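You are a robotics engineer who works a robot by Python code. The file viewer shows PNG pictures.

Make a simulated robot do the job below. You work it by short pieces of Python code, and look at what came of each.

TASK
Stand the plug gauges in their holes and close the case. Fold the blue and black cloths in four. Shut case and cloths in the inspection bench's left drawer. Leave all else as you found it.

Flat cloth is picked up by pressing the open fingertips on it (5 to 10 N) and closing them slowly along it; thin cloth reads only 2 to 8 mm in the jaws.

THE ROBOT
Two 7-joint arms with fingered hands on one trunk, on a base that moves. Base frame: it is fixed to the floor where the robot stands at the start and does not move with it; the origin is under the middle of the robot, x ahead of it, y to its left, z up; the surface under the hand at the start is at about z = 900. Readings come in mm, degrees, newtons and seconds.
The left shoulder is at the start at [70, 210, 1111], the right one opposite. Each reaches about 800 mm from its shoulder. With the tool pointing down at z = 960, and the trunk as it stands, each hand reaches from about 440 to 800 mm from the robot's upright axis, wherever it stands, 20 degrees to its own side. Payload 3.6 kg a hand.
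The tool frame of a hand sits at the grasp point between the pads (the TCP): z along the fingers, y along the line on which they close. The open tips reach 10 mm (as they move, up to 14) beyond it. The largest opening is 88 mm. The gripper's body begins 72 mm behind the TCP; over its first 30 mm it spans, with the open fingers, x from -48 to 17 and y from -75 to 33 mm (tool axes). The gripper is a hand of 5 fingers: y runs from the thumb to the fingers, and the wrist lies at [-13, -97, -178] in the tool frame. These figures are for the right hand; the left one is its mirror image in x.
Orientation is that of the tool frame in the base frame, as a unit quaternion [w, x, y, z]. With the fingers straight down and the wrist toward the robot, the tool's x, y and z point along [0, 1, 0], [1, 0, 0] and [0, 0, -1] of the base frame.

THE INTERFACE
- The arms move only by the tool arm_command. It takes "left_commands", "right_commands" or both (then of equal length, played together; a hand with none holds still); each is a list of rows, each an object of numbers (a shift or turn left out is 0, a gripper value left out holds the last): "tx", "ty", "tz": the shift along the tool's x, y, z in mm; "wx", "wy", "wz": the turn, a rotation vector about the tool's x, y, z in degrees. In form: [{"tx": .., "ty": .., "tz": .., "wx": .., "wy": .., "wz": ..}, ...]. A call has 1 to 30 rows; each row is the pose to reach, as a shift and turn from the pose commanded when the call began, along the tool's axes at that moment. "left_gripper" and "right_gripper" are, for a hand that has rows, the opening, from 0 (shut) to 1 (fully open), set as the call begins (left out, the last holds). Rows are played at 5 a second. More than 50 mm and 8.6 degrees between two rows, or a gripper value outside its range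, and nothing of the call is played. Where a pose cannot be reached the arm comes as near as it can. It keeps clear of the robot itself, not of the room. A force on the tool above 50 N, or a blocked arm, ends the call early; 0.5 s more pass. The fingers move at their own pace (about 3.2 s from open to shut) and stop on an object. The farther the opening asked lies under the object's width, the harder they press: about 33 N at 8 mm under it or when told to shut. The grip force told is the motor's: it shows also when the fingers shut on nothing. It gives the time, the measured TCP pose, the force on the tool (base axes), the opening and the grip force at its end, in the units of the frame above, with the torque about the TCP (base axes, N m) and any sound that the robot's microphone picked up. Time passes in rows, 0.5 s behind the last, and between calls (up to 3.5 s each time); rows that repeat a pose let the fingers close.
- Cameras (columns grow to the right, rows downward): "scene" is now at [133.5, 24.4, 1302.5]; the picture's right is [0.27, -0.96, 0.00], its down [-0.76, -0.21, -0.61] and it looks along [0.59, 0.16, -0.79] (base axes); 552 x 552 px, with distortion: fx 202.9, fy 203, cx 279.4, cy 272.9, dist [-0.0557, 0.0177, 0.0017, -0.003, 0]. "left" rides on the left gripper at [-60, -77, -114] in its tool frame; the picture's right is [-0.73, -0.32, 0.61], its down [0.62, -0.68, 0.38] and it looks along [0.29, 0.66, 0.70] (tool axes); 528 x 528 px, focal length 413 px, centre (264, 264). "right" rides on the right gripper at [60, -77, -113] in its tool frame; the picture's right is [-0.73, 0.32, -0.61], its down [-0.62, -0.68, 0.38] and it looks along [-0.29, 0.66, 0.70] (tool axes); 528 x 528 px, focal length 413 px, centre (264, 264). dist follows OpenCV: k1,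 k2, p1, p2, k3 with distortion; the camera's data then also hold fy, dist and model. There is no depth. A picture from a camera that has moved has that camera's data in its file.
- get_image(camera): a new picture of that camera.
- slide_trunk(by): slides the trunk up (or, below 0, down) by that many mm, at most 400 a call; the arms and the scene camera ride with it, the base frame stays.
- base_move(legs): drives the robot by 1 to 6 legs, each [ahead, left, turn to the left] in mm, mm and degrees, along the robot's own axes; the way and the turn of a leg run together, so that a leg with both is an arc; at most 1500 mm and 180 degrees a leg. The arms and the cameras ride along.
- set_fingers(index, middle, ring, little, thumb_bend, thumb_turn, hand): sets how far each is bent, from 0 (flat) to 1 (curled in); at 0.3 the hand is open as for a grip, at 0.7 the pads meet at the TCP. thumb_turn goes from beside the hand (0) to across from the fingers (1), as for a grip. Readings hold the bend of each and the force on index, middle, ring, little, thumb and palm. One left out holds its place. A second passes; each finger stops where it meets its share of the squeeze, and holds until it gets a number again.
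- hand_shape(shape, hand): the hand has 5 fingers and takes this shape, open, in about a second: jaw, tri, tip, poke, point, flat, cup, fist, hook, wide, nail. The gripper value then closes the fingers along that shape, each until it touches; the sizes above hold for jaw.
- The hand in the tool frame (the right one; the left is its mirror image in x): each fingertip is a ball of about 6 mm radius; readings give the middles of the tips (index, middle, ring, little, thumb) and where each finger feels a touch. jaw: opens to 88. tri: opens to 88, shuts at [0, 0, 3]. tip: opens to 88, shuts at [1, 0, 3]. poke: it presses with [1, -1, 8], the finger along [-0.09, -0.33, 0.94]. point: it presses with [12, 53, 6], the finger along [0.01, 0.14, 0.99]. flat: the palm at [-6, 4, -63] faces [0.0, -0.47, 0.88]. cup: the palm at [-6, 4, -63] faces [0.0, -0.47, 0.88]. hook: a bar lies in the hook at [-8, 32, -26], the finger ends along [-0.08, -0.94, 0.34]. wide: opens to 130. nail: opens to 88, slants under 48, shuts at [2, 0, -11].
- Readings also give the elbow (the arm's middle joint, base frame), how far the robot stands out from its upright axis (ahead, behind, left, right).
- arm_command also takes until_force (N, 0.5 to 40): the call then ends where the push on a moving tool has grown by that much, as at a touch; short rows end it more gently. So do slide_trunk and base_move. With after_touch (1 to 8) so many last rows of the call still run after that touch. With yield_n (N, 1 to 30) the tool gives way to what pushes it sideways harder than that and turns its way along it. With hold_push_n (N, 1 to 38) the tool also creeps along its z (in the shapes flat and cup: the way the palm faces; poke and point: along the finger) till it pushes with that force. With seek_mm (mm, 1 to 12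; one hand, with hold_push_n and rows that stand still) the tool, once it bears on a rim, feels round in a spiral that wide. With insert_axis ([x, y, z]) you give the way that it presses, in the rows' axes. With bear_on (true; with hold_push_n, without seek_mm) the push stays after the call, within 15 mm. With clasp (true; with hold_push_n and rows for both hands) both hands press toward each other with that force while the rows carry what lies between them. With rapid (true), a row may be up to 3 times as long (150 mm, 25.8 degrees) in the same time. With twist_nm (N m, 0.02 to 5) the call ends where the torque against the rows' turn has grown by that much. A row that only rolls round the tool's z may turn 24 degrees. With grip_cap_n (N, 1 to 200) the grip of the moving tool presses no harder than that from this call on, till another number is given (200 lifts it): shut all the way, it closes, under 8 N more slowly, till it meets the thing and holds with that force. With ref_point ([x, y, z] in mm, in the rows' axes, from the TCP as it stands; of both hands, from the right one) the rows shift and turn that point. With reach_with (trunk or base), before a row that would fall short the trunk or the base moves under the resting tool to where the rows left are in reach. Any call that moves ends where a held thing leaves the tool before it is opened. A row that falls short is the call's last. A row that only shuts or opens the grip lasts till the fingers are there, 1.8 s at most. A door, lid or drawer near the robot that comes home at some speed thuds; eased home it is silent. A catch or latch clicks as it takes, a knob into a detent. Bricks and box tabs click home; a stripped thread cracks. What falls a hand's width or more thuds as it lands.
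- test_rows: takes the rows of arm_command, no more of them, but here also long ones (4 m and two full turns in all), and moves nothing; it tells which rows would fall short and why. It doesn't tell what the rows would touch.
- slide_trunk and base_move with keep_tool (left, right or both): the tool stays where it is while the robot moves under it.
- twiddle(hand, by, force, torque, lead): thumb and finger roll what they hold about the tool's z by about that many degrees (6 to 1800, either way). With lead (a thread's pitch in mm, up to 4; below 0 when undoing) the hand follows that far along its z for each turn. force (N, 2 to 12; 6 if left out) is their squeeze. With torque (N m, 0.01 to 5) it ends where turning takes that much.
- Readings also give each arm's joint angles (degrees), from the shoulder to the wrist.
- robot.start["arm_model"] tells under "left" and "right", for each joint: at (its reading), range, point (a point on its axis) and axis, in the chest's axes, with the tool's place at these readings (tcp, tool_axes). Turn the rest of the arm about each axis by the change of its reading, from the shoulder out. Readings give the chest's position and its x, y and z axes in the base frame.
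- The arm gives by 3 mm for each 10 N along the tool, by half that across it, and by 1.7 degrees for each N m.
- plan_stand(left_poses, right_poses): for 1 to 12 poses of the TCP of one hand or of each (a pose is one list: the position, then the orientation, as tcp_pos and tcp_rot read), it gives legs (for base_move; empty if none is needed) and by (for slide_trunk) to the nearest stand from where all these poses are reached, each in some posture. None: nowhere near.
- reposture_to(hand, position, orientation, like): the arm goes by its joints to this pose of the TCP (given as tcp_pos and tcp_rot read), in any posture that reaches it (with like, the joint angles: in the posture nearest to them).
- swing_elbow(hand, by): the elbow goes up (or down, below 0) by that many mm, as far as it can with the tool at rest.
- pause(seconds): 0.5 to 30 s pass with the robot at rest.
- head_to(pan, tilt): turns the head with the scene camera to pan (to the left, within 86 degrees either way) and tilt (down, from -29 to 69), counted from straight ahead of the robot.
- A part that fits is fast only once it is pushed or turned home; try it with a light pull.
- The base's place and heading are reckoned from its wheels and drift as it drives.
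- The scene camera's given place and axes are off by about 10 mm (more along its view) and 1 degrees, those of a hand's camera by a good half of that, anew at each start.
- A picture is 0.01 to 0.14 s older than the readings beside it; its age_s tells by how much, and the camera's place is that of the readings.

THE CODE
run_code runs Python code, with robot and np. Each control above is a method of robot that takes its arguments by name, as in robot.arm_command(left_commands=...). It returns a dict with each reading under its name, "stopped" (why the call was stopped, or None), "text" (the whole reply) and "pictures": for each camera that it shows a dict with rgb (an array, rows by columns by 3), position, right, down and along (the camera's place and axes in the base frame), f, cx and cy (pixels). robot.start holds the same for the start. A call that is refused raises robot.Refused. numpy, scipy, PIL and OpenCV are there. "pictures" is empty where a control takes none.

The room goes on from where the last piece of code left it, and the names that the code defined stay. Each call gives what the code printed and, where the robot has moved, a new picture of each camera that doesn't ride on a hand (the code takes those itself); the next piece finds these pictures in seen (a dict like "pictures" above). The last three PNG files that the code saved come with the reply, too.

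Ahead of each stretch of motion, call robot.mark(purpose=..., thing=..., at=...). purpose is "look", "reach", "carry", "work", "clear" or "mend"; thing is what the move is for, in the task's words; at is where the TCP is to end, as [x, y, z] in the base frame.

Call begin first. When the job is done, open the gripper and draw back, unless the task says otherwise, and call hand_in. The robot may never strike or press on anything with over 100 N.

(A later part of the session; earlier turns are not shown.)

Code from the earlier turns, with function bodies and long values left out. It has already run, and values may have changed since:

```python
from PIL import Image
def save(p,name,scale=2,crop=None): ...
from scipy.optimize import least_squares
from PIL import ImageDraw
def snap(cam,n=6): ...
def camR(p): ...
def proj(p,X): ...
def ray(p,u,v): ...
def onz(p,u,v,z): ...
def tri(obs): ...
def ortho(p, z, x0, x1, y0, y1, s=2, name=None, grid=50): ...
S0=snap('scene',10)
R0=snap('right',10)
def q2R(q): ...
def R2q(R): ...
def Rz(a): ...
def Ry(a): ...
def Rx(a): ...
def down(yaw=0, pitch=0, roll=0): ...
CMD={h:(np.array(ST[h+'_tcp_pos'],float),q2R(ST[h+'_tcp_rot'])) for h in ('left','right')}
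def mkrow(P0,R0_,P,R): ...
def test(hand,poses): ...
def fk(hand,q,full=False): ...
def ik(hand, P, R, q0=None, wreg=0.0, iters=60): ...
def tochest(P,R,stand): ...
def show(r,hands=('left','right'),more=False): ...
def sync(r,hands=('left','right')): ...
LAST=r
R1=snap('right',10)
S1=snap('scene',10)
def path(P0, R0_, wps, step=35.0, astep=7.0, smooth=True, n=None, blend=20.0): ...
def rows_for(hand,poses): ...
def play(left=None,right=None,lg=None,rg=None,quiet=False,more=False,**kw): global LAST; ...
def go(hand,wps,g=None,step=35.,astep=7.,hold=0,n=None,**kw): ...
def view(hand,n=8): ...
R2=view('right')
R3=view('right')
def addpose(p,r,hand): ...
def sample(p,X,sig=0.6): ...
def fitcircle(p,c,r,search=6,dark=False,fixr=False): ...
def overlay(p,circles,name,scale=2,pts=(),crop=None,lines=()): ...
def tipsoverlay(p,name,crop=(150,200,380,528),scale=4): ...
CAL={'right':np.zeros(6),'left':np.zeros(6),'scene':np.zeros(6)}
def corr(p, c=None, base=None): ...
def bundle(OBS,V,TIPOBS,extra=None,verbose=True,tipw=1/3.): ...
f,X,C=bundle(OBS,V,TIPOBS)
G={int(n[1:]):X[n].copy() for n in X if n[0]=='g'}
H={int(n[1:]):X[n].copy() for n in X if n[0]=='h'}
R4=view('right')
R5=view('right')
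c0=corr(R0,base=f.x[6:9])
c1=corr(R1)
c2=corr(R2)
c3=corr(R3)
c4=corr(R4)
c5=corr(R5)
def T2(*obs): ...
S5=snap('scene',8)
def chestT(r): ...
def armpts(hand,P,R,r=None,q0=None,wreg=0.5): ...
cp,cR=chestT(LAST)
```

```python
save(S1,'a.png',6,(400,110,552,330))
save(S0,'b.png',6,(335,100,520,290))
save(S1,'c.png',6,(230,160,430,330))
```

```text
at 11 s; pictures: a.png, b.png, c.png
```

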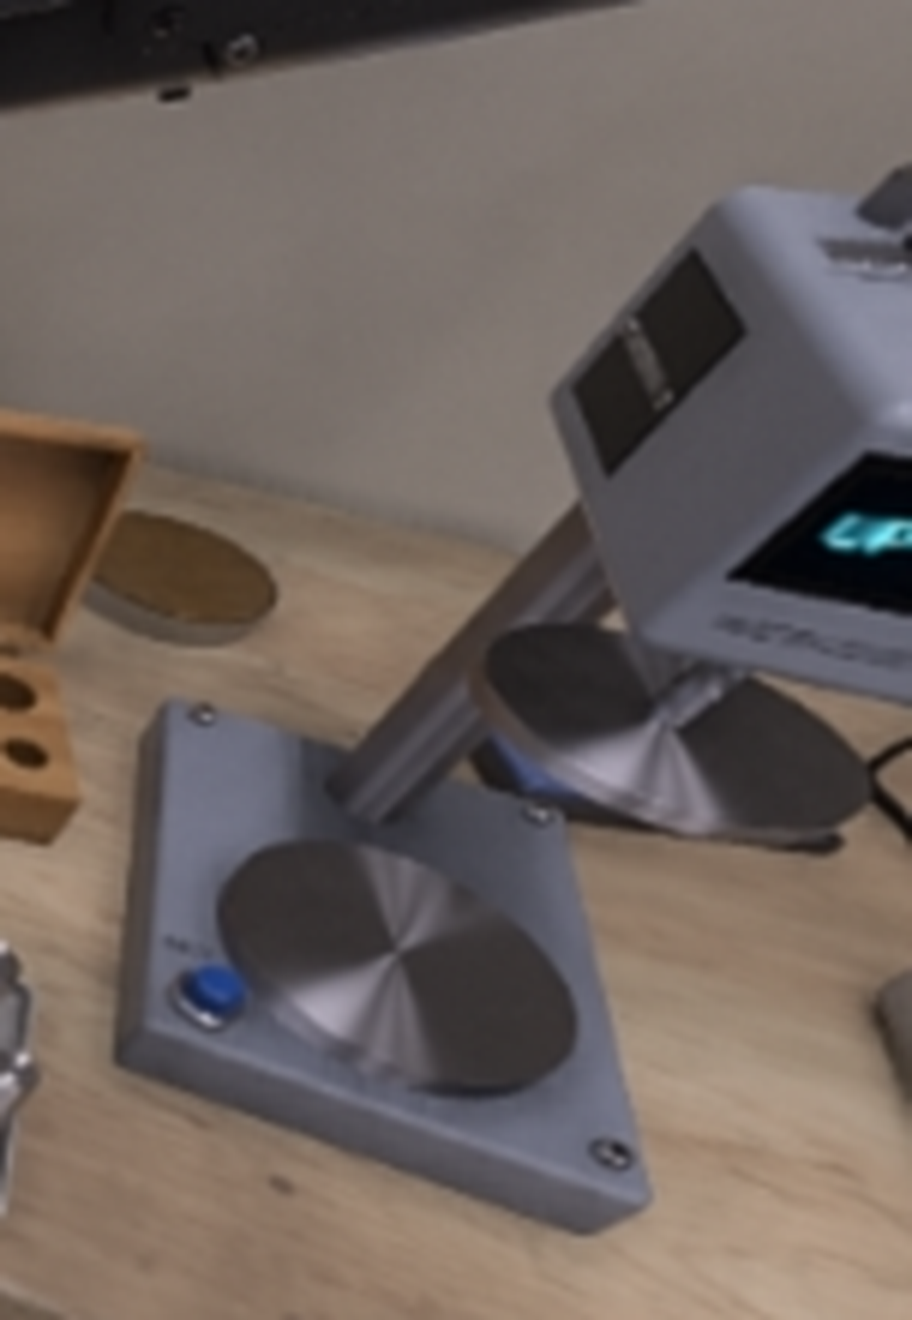

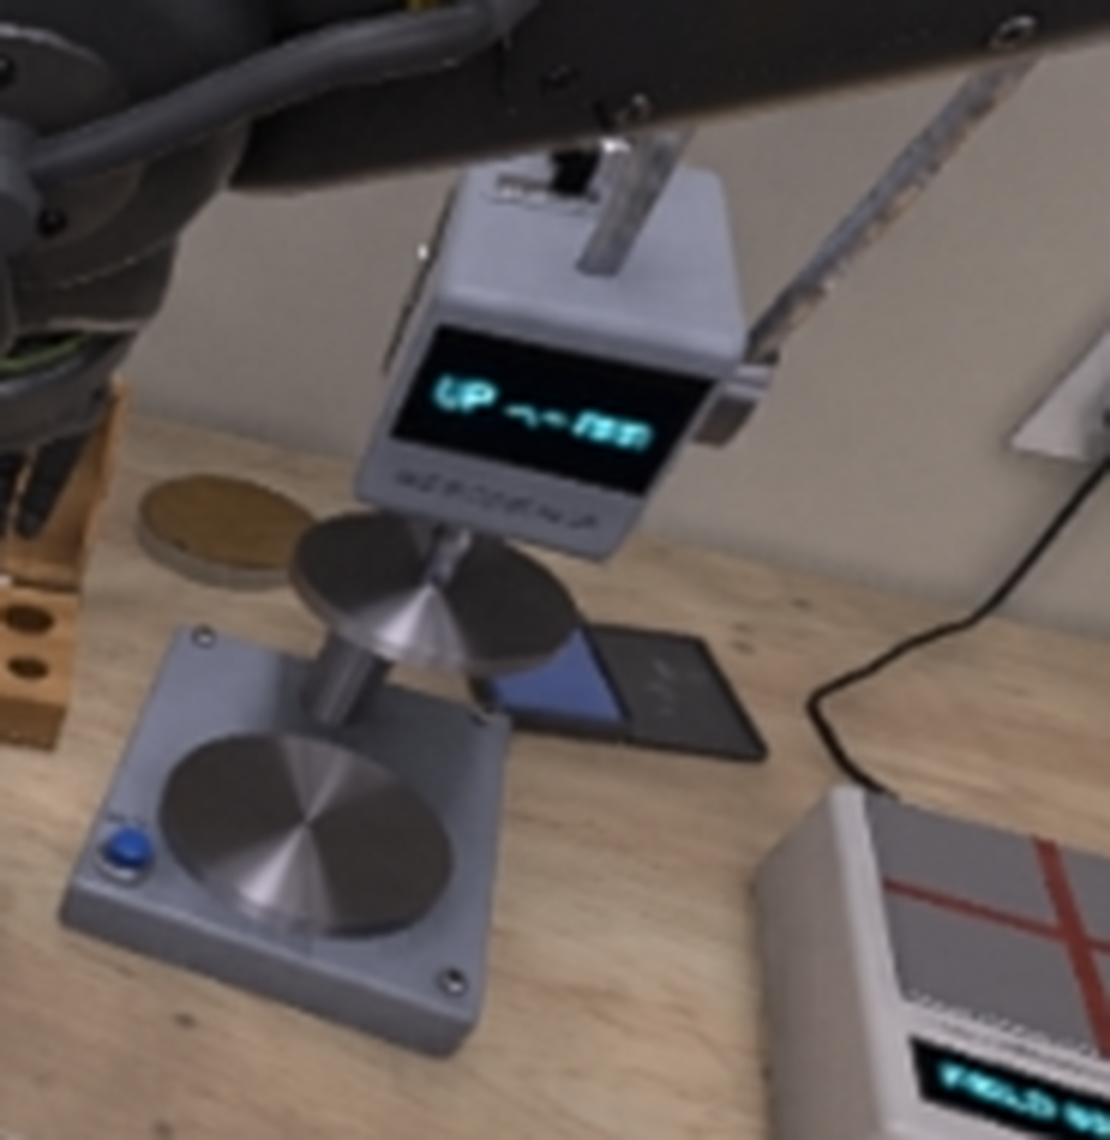

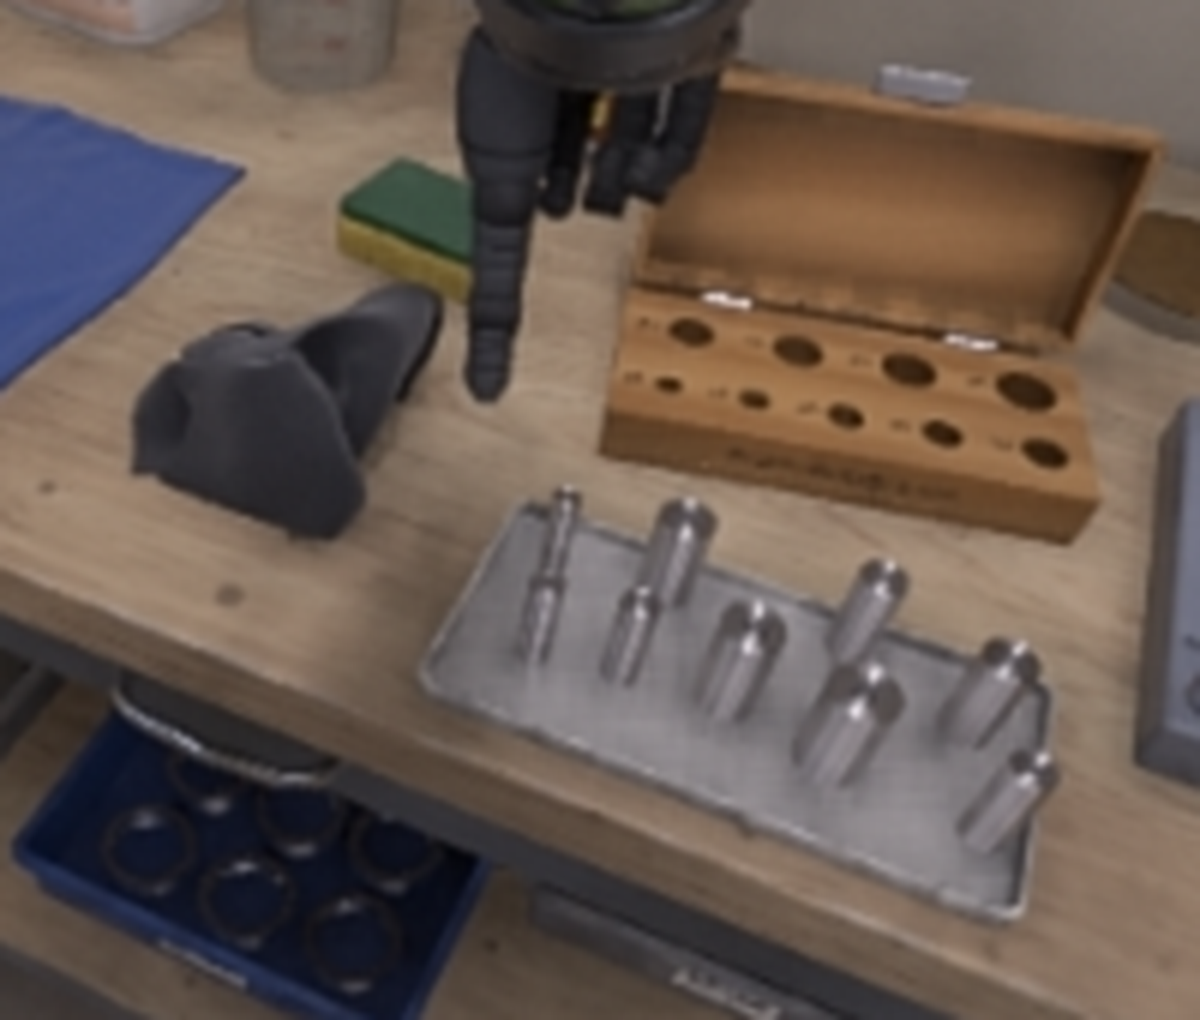

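```python
H[28]=np.array([743.3,-8.5,926.5]); H[20]=np.array([698.0,-12.0,926.5])
def cp_(u,v,o,s=6): return (o[0]+u/s,o[1]+v/s)
oc=(230,160); oa=(400,110); ob=(335,100)
known=[(S1,cp_(691,332,oc),H[22]),(S1,cp_(797,351,oc),H[24]),(S1,cp_(908,370,oc),H[26]),(S1,cp_(1026,391,oc),H[28]),
 (S1,cp_(668,385,oc),H[12]),(S1,cp_(754,399,oc),H[14]),(S1,cp_(845,416,oc),H[16]),(S1,cp_(942,433,oc),H[18]),(S1,cp_(1044,453,oc),H[20]),
 (S1,cp_(567,495,oc),G[12]),(S1,cp_(690,516,oc),G[24]),(S1,cp_(757,624,oc),G[26]),(S1,cp_(870,689,oc),G[28]),(S1,cp_(883,577,oc),G[20]),(S1,cp_(1009,662,oc),G[22]),(S1,cp_(1036,768,oc),G[18]),
 (S1,cp_(1163,138,oc),[805,-34.7,1024.5]),(S1,cp_(246,172,oc),onz(c1,273/2,66/2,901)),(S1,cp_(487,381,oc),R1['P']+R1['R']@R1['tips'][4]),
 (S0,cp_(27,619,ob),H[28]),(S0,cp_(27,667,ob),H[20])]
pairs={'button':((213,990),(127,846)),'screwBL':((204,714),(203,636)),'screwFR':((610,1153),(454,981)),'lowdisc':((398,952),(306,822)),'knot':((279,1185),(184,1020)),
 'dispBL':((728,578),(390,437)),'dispTL':((868,453),(441,324)),'headFLB':((636,640),(354,493)),'headBLT':((733,188),(462,168)),'updisc':((662,718),(437,578)),'headFLT':((880,410),(440,290))}
base0=f.x[6:9].copy()
def sc(p,c): return corr(p,c,base0 if p is S0 else None)
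def res(c):
    r=[]
    for p,uv,Xk in known: r+=list((proj(sc(p,c),Xk)[0]-uv)/0.4)
    for k,(a,b) in pairs.items():
        Xk,e=tri([(sc(S1,c),*cp_(*a,oa)),(sc(S0,c),*cp_(*b,ob))]); r.append(e[0]/1.5)
    return np.r_[r,c[:3]/1.0,c[3:]/8]
fs=least_squares(res,np.zeros(6),loss='soft_l1'); print(fs.x.round(2).tolist(),fs.cost,fs.fun.round(1)); CAL['scene']=fs.x.copy()
for k,(a,b) in pairs.items(): print(k,*tri([(sc(S1,fs.x),*cp_(*a,oa)),(sc(S0,fs.x),*cp_(*b,ob))]))
```

```text
[-0.6, -0.3, -0.59, -5.33, -4.58, 18.09] 14.310726749855812 [ 0.1  0.   0.2 -0.4 -0.2 -0.4 -0.8 -0.7  0.3 -0.2 -0.   0.1 -0.1 -0.2 -0.3 -0.1 -0.3 -0.7  1.   1.2 -0.4  1.4 -0.7  1.3 -0.9  0.8  1.   0.1  1.5 -1.9 -0.7
 -0.3  0.8  1.9  0.3 -0.6 -0.1 -0.9 -0.1 -0.1  0.4  0.7  0.8  0.2  0.4  0.1  0.5  0.1  0.2  0.6  2.9  0.7  0.1 -0.6 -0.3 -0.6 -0.7 -0.6  2.3]
button [558.3 -59.4 940.4] [1.1281707795001839, 1.1281707795003793]
screwBL [744.  -98.5 931.8] [0.2616783575566926, 0.26167835755652014]
screwFR [ 527.  -194.3  929.3] [0.6167540852712552, 0.6167540852714571]
lowdisc [ 597.7 -136.9  939.6] [0.11281603958348475, 0.11281603958351416]
knot [505.7 -96.3 898.8] [0.6864016264464312, 0.6864016264464462]
dispBL [ 572.5  -93.8 1114.2] [0.1968104093727455, 0.1968104093727462]
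dispTL [ 573.6  -94.2 1147.7] [0.33543463738682944, 0.33543463738693796]
headFLB [ 576.   -91.5 1092.5] [0.9572214619633798, 0.9572214619635726]
headBLT [ 728.  -123.3 1154.2] [4.383604584956004, 4.383604584955914]
updisc [ 601.3 -139.1 1054.6] [1.028944324851457, 1.0289443248514292]
headFLT [ 577.8  -91.1 1155.5] [0.13757108717003588, 0.13757108716959895]
at 11 s; pictures: none, as the robot has not moved
```

```python
ub=np.array([np.cos(np.radians(-11.3)),np.sin(np.radians(-11.3)),0]); vb=np.array([-ub[1],ub[0],0])
def headdist(X):
    X=np.atleast_2d(X); d=X-np.array([574,-90,0]); a=d@ub; b=d@vb; z=X[:,2]
    da=np.maximum(np.maximum(-a,a-160),0); db=np.maximum(np.maximum(b,-95-b),0); dz=np.maximum(np.maximum(1090-z,z-1165),0)
    d1=np.sqrt(da**2+db**2+dz**2)
    d2=np.hypot(np.maximum(np.hypot(X[:,0]-601,X[:,1]+139)-57,0),np.maximum(abs(z-1052)-6,0))
    d3=np.hypot(X[:,0]-601,X[:,1]+139)-8
    return np.minimum(np.minimum(d1,d2),d3)
def foreclear(pts):
    s=np.linspace(0,1,20)[:,None]
    return headdist(np.vstack([pts[3]*(1-s)+pts[4]*s,pts[4]*(1-s)+pts[5]*s])).min()
for dy in (0,90):
  rr=dict(LAST); rr['chest position']=list(np.array(LAST['chest position'])+[0,dy,0]); print('dy',dy)
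  for d in (24,26,28,16,18,20):
    out=[]
    for yaw in (0,-20,-35,-45):
        q,e,mg,pts=armpts('right',H[d]+[0,0,18],down(yaw),rr); out.append(f'yaw{yaw}: e{e:.0f} m{mg:.0f} clr{foreclear(pts):.0f} elb{pts[3].round()}')
    print(d,*out)
```

```text
dy 0
24 yaw0: e0 m25 clr72 elb[ 426. -100. 1168.] yaw-20: e0 m15 clr93 elb[ 430.  -67. 1175.] yaw-35: e0 m9 clr117 elb[ 432.  -34. 1177.] yaw-45: e0 m4 clr136 elb[ 432.   -8. 1173.]
26 yaw0: e0 m27 clr44 elb[ 414. -138. 1168.] yaw-20: e0 m17 clr63 elb[ 422. -110. 1176.] yaw-35: e0 m10 clr80 elb[ 427.  -79. 1182.] yaw-45: e0 m6 clr94 elb[ 430.  -56. 1182.]
28 yaw0: e0 m29 clr12 elb[ 400. -173. 1165.] yaw-20: e0 m19 clr32 elb[ 409. -149. 1173.] yaw-35: e0 m12 clr47 elb[ 417. -121. 1181.] yaw-45: e0 m8 clr58 elb[ 423.  -99. 1184.]
16 yaw0: e0 m23 clr71 elb[ 408. -146. 1182.] yaw-20: e0 m14 clr88 elb[ 416. -113. 1197.] yaw-35: e0 m9 clr105 elb[ 419.  -80. 1208.] yaw-45: e0 m6 clr119 elb[ 421.  -55. 1213.]
18 yaw0: e0 m25 clr52 elb[ 394. -177. 1178.] yaw-20: e0 m15 clr69 elb[ 404. -148. 1193.] yaw-35: e0 m9 clr81 elb[ 411. -117. 1206.] yaw-45: e0 m6 clr92 elb[ 415.  -93. 1214.]
20 yaw0: e0 m26 clr28 elb[ 377. -206. 1174.] yaw-20: e0 m16 clr46 elb[ 390. -181. 1187.] yaw-35: e0 m10 clr57 elb[ 400. -153. 1201.] yaw-45: e0 m7 clr65 elb[ 406. -131. 1210.]
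dy 90
24 yaw0: e0 m28 clr92 elb[ 405.  -72. 1166.] yaw-20: e0 m18 clr111 elb[ 414.  -46. 1174.] yaw-35: e0 m11 clr129 elb[ 421.  -18. 1181.] yaw-45: e0 m7 clr145 elb[ 426.    5. 1184.]
26 yaw0: e0 m30 clr64 elb[ 390. -101. 1163.] yaw-20: e0 m20 clr84 elb[ 400.  -80. 1170.] yaw-35: e0 m13 clr98 elb[ 410.  -55. 1178.] yaw-45: e0 m9 clr110 elb[ 416.  -34. 1182.]
28 yaw0: e0 m27 clr30 elb[ 375. -124. 1158.] yaw-20: e0 m22 clr52 elb[ 385. -108. 1165.] yaw-35: e0 m15 clr67 elb[ 396.  -87. 1171.] yaw-45: e0 m10 clr77 elb[ 404.  -68. 1176.]
16 yaw0: e0 m26 clr91 elb[ 377. -116. 1174.] yaw-20: e0 m16 clr107 elb[ 390.  -91. 1186.] yaw-35: e0 m10 clr120 elb[ 400.  -63. 1201.] yaw-45: e0 m7 clr131 elb[ 406.  -40. 1209.]
18 yaw0: e0 m28 clr69 elb[ 361. -139. 1169.] yaw-20: e0 m17 clr87 elb[ 374. -118. 1179.] yaw-35: e0 m11 clr98 elb[ 386.  -93. 1193.] yaw-45: e0 m7 clr106 elb[ 394.  -73. 1203.]
20 yaw0: e0 m30 clr40 elb[ 344. -158. 1163.] yaw-20: e0 m19 clr62 elb[ 357. -142. 1172.] yaw-35: e0 m12 clr74 elb[ 371. -121. 1184.] yaw-45: e0 m8 clr81 elb[ 380. -103. 1193.]
at 11 s; pictures: none, as the robot has not moved
```

```python
def fake(x,y,h,z=1111):
    rr=dict(LAST); Rb=Rz(h); rr['chest position']=list(np.array([x,y,z])+Rb@np.array([4,3,0])); rr['chest axes']=Rb.T.tolist(); return rr
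for st in [(60,330,0),(80,330,0),(90,340,-6),(110,340,-11)]:
  rr=fake(*st); print(st)
  for nm,P in [('h22',H[22]),('h28',H[28]),('h20',H[20]),('h12',H[12]),('g18',G[18]),('g28',G[28]),('g14',G[14])]:
    out=[]
    for yaw in (0,-20,-30):
        q,e,mg,pts=armpts('right',P+[0,0,18 if nm[0]=='h' else -5],down(yaw),rr); out.append(f'yaw{yaw}: e{e:.0f} m{mg:.0f} q4={q[3]:.0f} clr{foreclear(pts):.0f} |')
    print('  ',nm,*out)
s1=corr(S1)
for uv in [(418,612),(262,800)]: print(onz(s1,uv[0]/2,uv[1]/2,100),onz(s1,uv[0]/2,uv[1]/2,80))
print(onz(s1,264/2,428/2,900),onz(s1,452/2,311/2,900))
```

```text
(60, 330, 0)
   h22 yaw0: e0 m28 q4=73 clr136 | yaw-20: e0 m18 q4=71 clr156 | yaw-30: e0 m14 q4=69 clr170 |
   h28 yaw0: e0 m15 q4=66 clr44 | yaw-20: e0 m25 q4=68 clr68 | yaw-30: e0 m20 q4=68 clr78 |
   h20 yaw0: e0 m24 q4=81 clr49 | yaw-20: e0 m22 q4=84 clr73 | yaw-30: e0 m17 q4=83 clr83 |
   h12 yaw0: e0 m26 q4=88 clr142 | yaw-20: e0 m16 q4=86 clr159 | yaw-30: e0 m11 q4=84 clr172 |
   g18 yaw0: e0 m11 q4=133 clr200 | yaw-20: e0 m4 q4=135 clr218 | yaw-30: e0 m0 q4=135 clr221 |
   g28 yaw0: e0 m11 q4=133 clr213 | yaw-20: e0 m4 q4=133 clr219 | yaw-30: e0 m2 q4=132 clr217 |
   g14 yaw0: e0 m14 q4=127 clr200 | yaw-20: e0 m9 q4=125 clr220 | yaw-30: e0 m8 q4=123 clr239 |
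(80, 330, 0)
   h22 yaw0: e0 m27 q4=80 clr124 | yaw-20: e0 m17 q4=79 clr144 | yaw-30: e0 m13 q4=76 clr158 |
   h28 yaw0: e0 m20 q4=73 clr39 | yaw-20: e0 m24 q4=76 clr61 | yaw-30: e0 m19 q4=75 clr71 |
   h20 yaw0: e0 m27 q4=87 clr47 | yaw-20: e0 m21 q4=90 clr70 | yaw-30: e0 m15 q4=89 clr79 |
   h12 yaw0: e0 m24 q4=94 clr131 | yaw-20: e0 m14 q4=92 clr149 | yaw-30: e0 m11 q4=90 clr162 |
   g18 yaw0: e0 m7 q4=137 clr200 | yaw-20: e0 m2 q4=140 clr217 | yaw-30: e0 m0 q4=139 clr220 |
   g28 yaw0: e0 m7 q4=137 clr212 | yaw-20: e0 m3 q4=138 clr215 | yaw-30: e0 m1 q4=137 clr211 |
   g14 yaw0: e0 m12 q4=132 clr190 | yaw-20: e0 m8 q4=129 clr213 | yaw-30: e0 m8 q4=127 clr234 |
(90, 340, -6)
   h22 yaw0: e0 m29 q4=76 clr133 | yaw-20: e0 m19 q4=74 clr153 | yaw-30: e0 m14 q4=72 clr167 |
   h28 yaw0: e0 m17 q4=68 clr43 | yaw-20: e0 m25 q4=71 clr67 | yaw-30: e0 m20 q4=70 clr77 |
   h20 yaw0: e0 m25 q4=83 clr49 | yaw-20: e0 m23 q4=86 clr73 | yaw-30: e0 m18 q4=86 clr83 |
   h12 yaw0: e0 m26 q4=90 clr140 | yaw-20: e0 m16 q4=89 clr157 | yaw-30: e0 m12 q4=87 clr171 |
   g18 yaw0: e0 m9 q4=135 clr200 | yaw-20: e0 m6 q4=137 clr218 | yaw-30: e0 m1 q4=137 clr222 |
   g28 yaw0: e0 m10 q4=134 clr214 | yaw-20: e0 m6 q4=135 clr220 | yaw-30: e0 m4 q4=134 clr218 |
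   g14 yaw0: e0 m15 q4=129 clr199 | yaw-20: e0 m10 q4=127 clr223 | yaw-30: e0 m10 q4=125 clr243 |
(110, 340, -11)
   h22 yaw0: e0 m29 q4=76 clr131 | yaw-20: e0 m19 q4=75 clr152 | yaw-30: e0 m14 q4=72 clr166 |
   h28 yaw0: e0 m18 q4=69 clr42 | yaw-20: e0 m26 q4=72 clr65 | yaw-30: e0 m21 q4=71 clr76 |
   h20 yaw0: e0 m26 q4=84 clr48 | yaw-20: e0 m24 q4=87 clr72 | yaw-30: e0 m18 q4=86 clr82 |
   h12 yaw0: e0 m27 q4=90 clr139 | yaw-20: e0 m17 q4=89 clr157 | yaw-30: e0 m13 q4=87 clr171 |
   g18 yaw0: e0 m9 q4=135 clr200 | yaw-20: e0 m7 q4=137 clr218 | yaw-30: e0 m3 q4=137 clr221 |
   g28 yaw0: e0 m9 q4=135 clr213 | yaw-20: e0 m8 q4=135 clr219 | yaw-30: e0 m6 q4=134 clr217 |
   g14 yaw0: e0 m15 q4=129 clr200 | yaw-20: e0 m11 q4=127 clr226 | yaw-30: e0 m12 q4=125 clr247 |
[721.  833.4 100. ] [729.6 843.8  80. ]
[120.8 974.  100. ] [119.4 986.8  80. ]
[619.1 821.4 900. ] [1113.6  708.8  900. ]
at 11 s; pictures: none, as the robot has not moved
```

```python
robot.mark(purpose='carry',thing='plug gauge 22',at=[744,149,945])
r=go('right',[([548.4,25.6,960],down()),([556,30,1000],down())],step=25)
def drive(legs,**kw):
    global LAST
    off={h:(CMD[h][0]-np.array(LAST[h+'_tcp_pos'])) for h in CMD}
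    r=robot.base_move(legs=legs,**kw); LAST=r; sync(r)
    for h in CMD:
        if np.linalg.norm(off[h])<3: CMD[h]=(CMD[h][0]+off[h],CMD[h][1])
    show(r); print('  base',r['robot x, y, heading'],r['chest position'],r['stands out']); return r
r=drive([[0,150,0]]); R6=view('right')
r=go('right',[([700,155,995],down()),([742,149.5,976],down())],more=True); R7=view('right')
overlay(corr(R6),[(G[d],d/2) for d in G if d!=22]+[(H[d],d/2) for d in H],'r6.png')
overlay(corr(R7),[(H[d],d/2) for d in H],'r7.png')
```

```text
t 12.6 stopped: stopped in row 4 (right hand): the held thing left the tool; the commanded pose is now the measured one
  right P [ 554.9   28.7 1000.5] z [0.003, 0.0, -1.0] y [1.0, 0.0, 0.003] F [0.5, -0.2, -0.8] gap 0.0 grip 0.1 ff [0.0, 0.0, 0.0, 0.0, 0.0, 0.0]
  extra {"right joints allow a turn about the tool's z of": [80.0, -40.0], 'stopped in row 4 (right hand)': 'the held thing left the tool; the commanded pose is now the measured one'}
t 14.5 stopped: None
  left P [ 478.6  721.6 1080.4] z [-0.001, -0.004, -1.0] y [1.0, -0.0, -0.001] F [0.2, -0.3, 0.5] gap 87.8 grip 0.1 ff [0.0, 0.1, 0.0, 0.0, 0.0, 0.1]
  right P [ 554.6  183.3 1000.9] z [0.004, -0.001, -1.0] y [1.0, -0.001, 0.004] F [-0.1, -0.3, -0.4] gap 0.0 grip 2.7 ff [0.0, 0.0, 0.0, 0.0, 0.0, 0.1]
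  base [61.1, 334.5, -0.5] [62.8, 335.8, 1111.2] [530.0, 270.0, 580.0, 490.0]
t 17.9 stopped: None
  right P [741.7 148.2 976. ] z [-0.001, 0.004, -1.0] y [1.0, 0.0, -0.001] F [0.1, -0.1, -0.2] gap 0.0 grip 3.2 ff [0.0, 0.1, 0.0, 0.1, 0.0, 0.0]
   q [110.3, 31.3, -116.9, 73.5, -95.3, 51.9, -132.4] elbow [393.0, -14.0, 1194.0] tips [[8.4, 3.2, 4.7], [-7.0, 1.4, 2.0], [-21.0, -5.8, -50.6], [-31.7, -6.2, -54.7], [1.6, -4.2, 2.7]] bend [0.7, 0.72, 0.98, 0.99, 0.7, 1.0] T [0.02, 0.0, 0.01]
  extra {"right joints allow a turn about the tool's z of": [70.0, -20.0]}
at 19 s; pictures: scene, r6.png, r7.png
```

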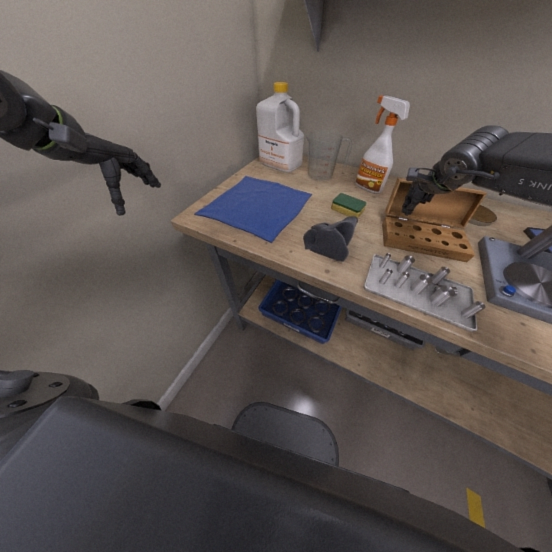

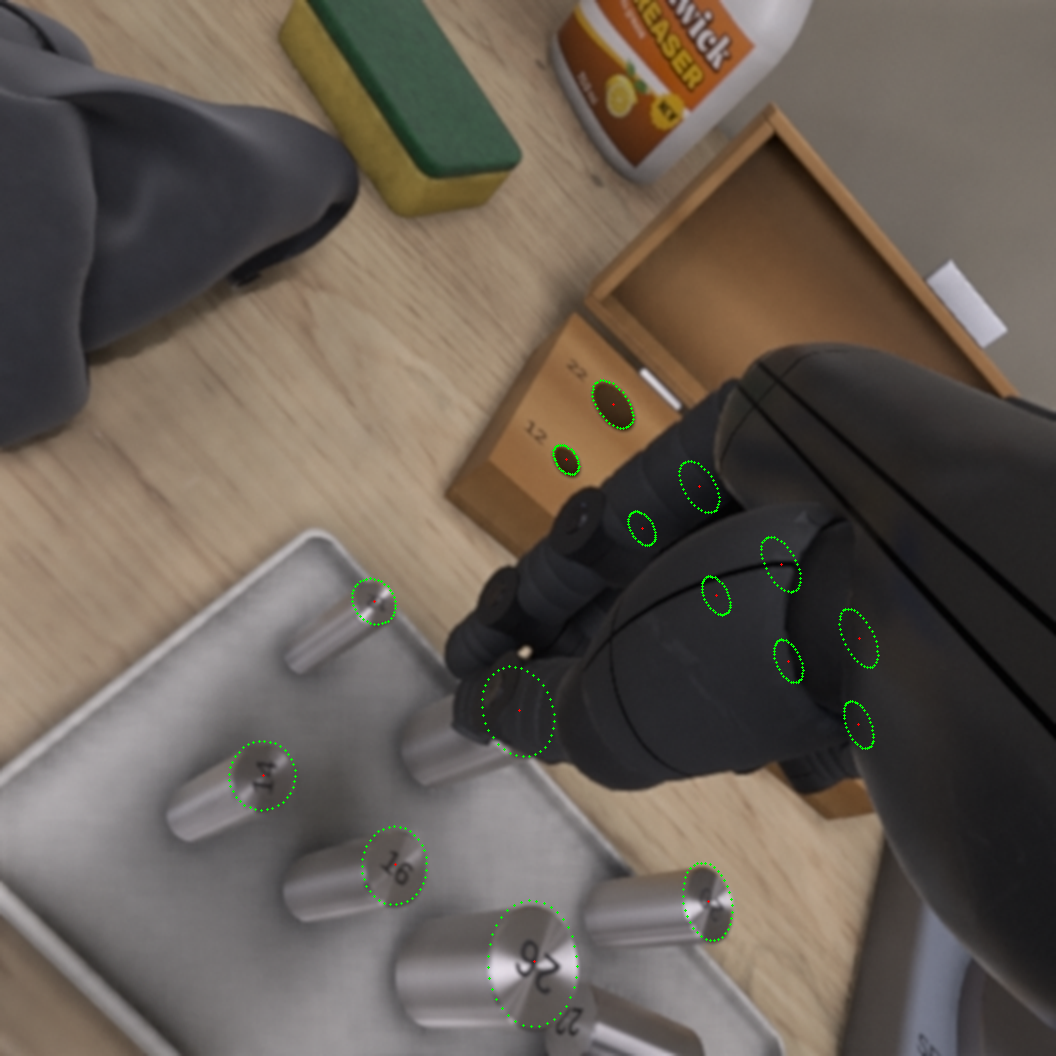

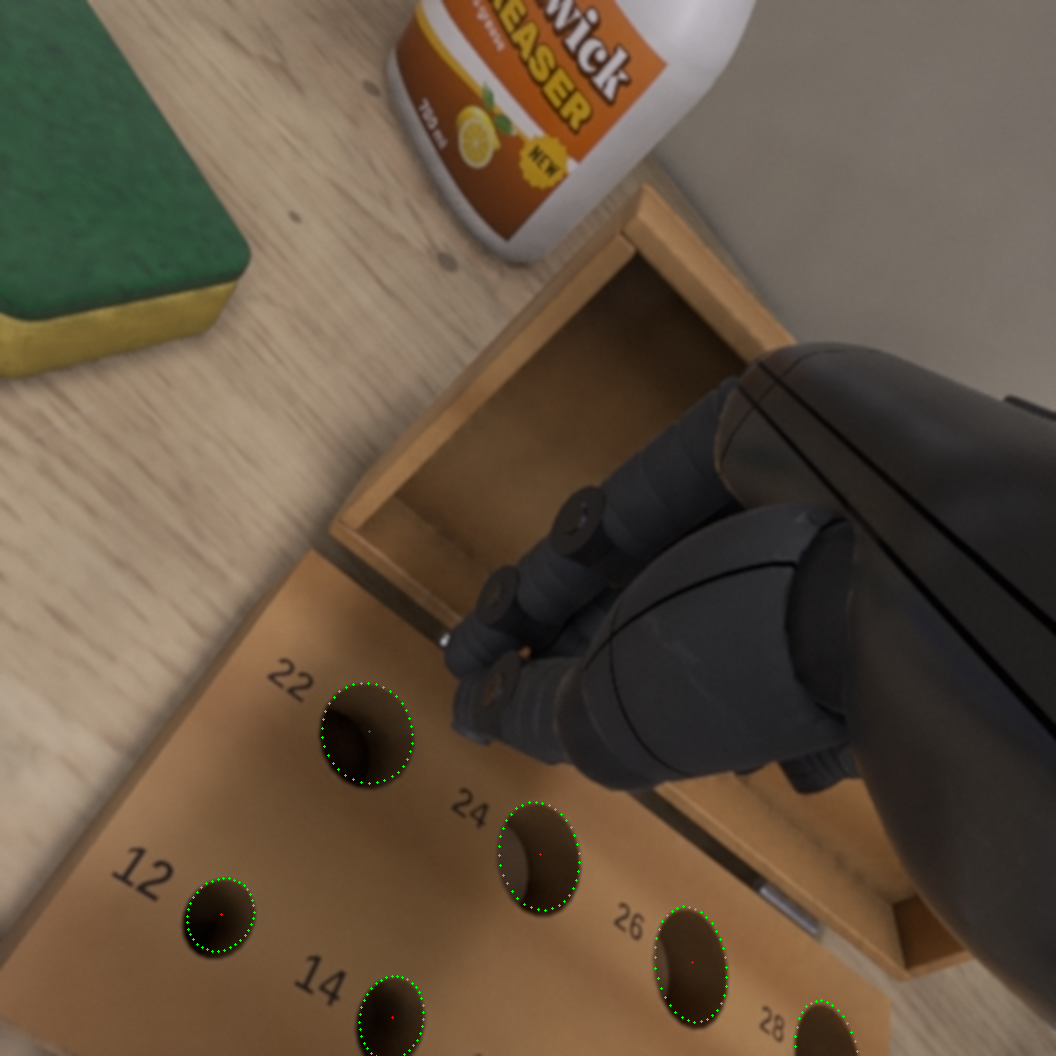

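```python
class Stop(Exception): pass
_play=play
def play(*a,ok=False,**kw):
    r=_play(*a,**kw)
    if r.get('stopped') and not ok: raise Stop(r['stopped'])
    return r
S6=snap('scene',12)
save(S6,'a.png',8,(355,240,500,340))
save(R6,'b.png',5,(180,380,420,528))
ortho(corr(S6),912,470,630,-10,230,5,'c.png',grid=10)
```

```text
at 23 s; pictures: a.png, b.png, c.png
```

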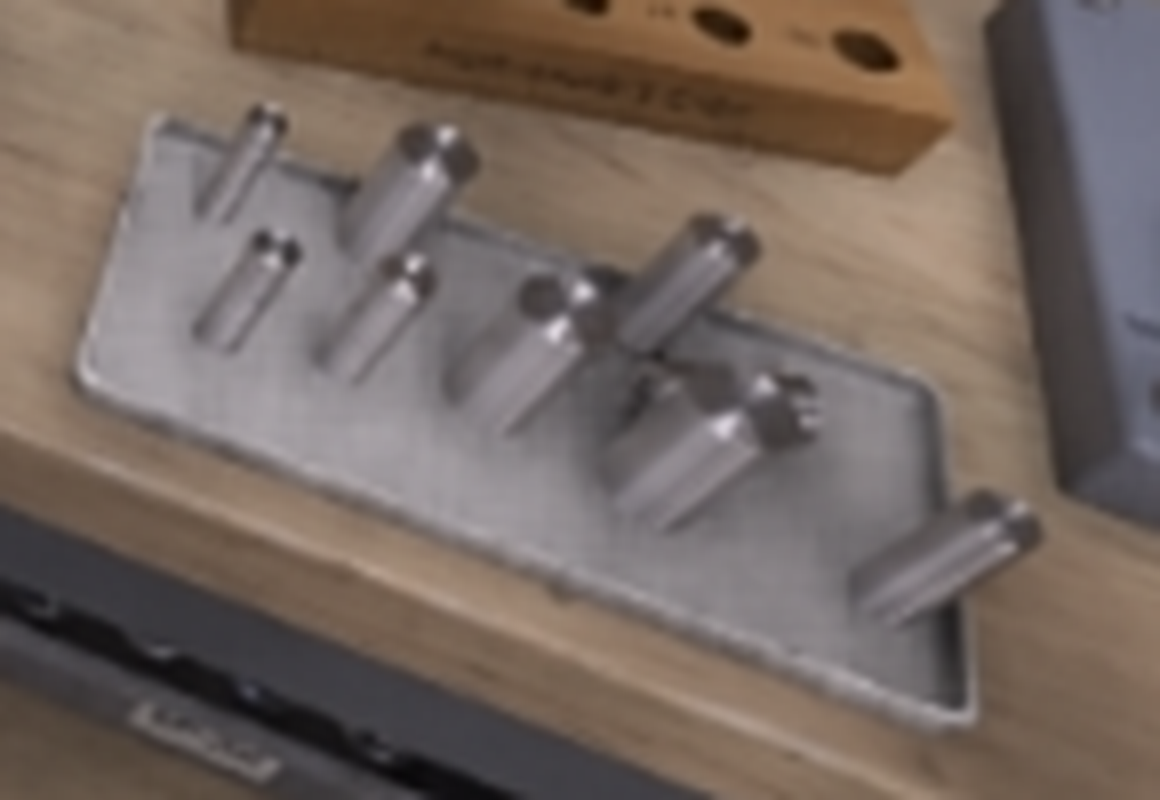

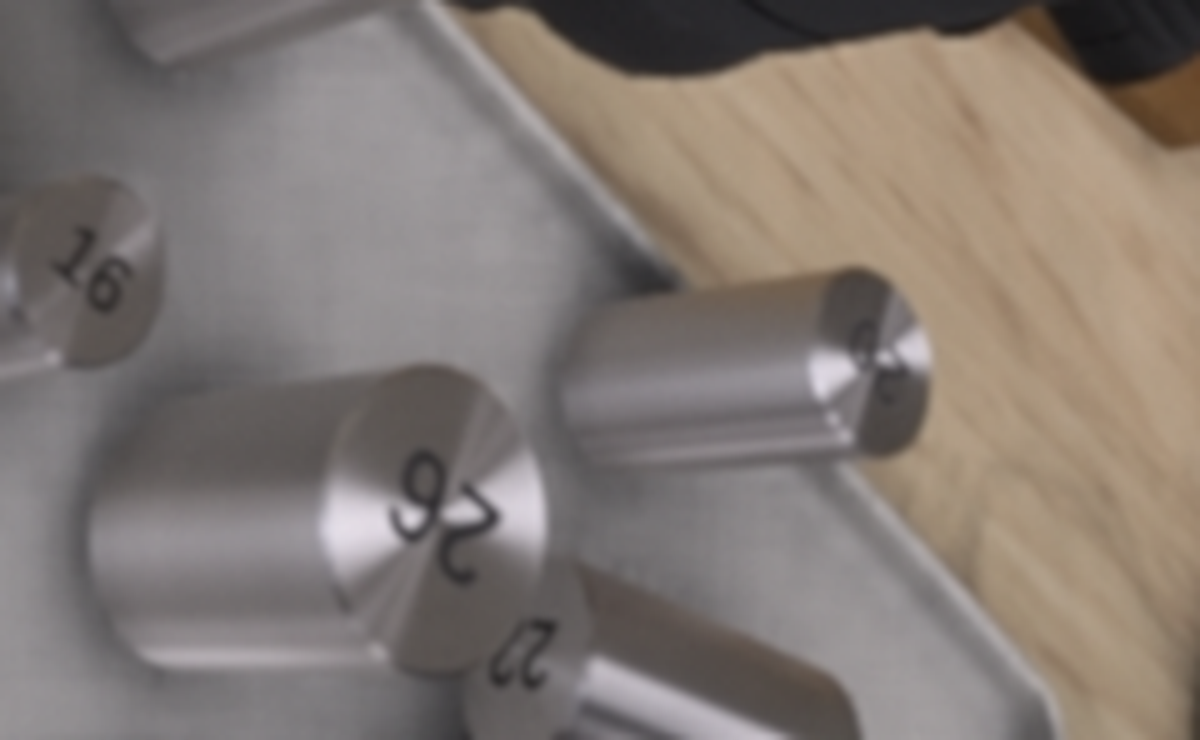

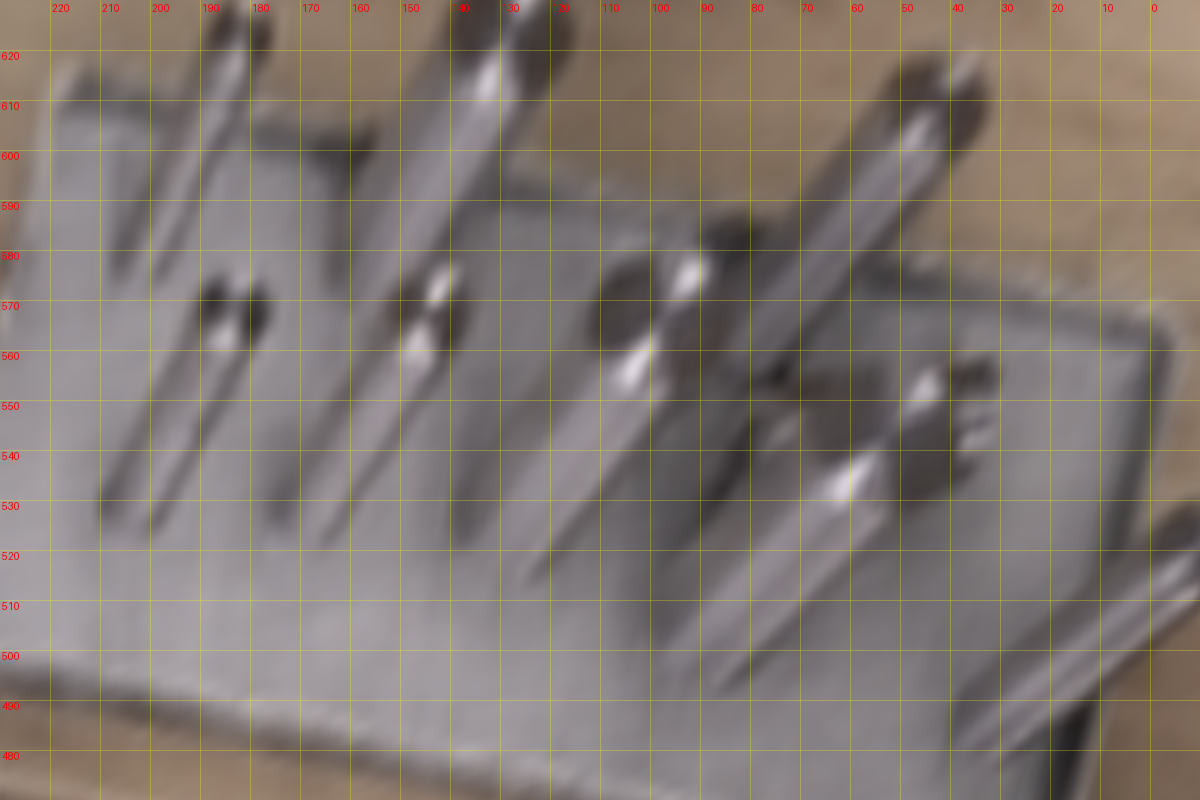

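```python
def tile(items,name,sz=36,scale=10):
    ims=[]
    for p,i in items:
        q=corr(p); X=p['P']+p['R']@p['tips'][i]; u,v=proj(q,X)[0]; u0,v0=int(u-sz/2-4),int(v-sz/2-4)
        im=Image.fromarray(np.clip(255*(p['rgb']/255.)**0.5,0,255).astype(np.uint8)).crop((u0,v0,u0+sz+8,v0+sz+8)).resize(((sz+8)*8,(sz+8)*8),Image.BICUBIC)
        d=ImageDraw.Draw(im); rr=5.2*q['f']/((X-q['position'])@q['along'])*8; a,b=(u-u0)*8,(v-v0)*8
        d.ellipse([a-rr,b-rr,a+rr,b+rr],outline=(0,255,0)); d.text((2,2),f'{u0},{v0} tip{i} {p["tips"][i]}',fill=(255,0,0)); ims.append(im); print(i,p['tips'][i],round(u,1),round(v,1))
    W=ims[0].width; I=Image.new('RGB',(W*4,W*((len(ims)+3)//4)))
    for k,im in enumerate(ims): I.paste(im,((k%4)*W,(k//4)*W))
    I.save(name)
tile([(R0,0),(R1,0),(R3,0),(R4,0),(R0,1),(R1,1),(R3,1),(R4,1),(R5,0),(R6,0),(R7,0),(R0,2)],'a.png')
```

```text
0 [ 6.  49.4  2.1] 279.5 247.7
0 [ 6.9 49.3  1.7] 278.3 246.4
0 [ 6.7 29.8  4.1] 260.9 279.4
0 [ 7.3 26.3  2.5] 259.3 283.4
1 [-8.8 50.2  3.5] 301.7 268.7
1 [-6.5 50.1  2.8] 299.0 265.3
1 [-7.6 30.   2.5] 288.6 298.8
1 [-7.2 26.2  3. ] 284.5 305.7
0 [ 9.7 10.   2.3] 240.3 309.8
0 [8.4 3.2 4.7] 230.1 326.0
0 [8.4 3.2 4.7] 232.3 328.5
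2 [-23.1  50.3   0.2] 328.8 285.2
at 23 s; pictures: a.png
```

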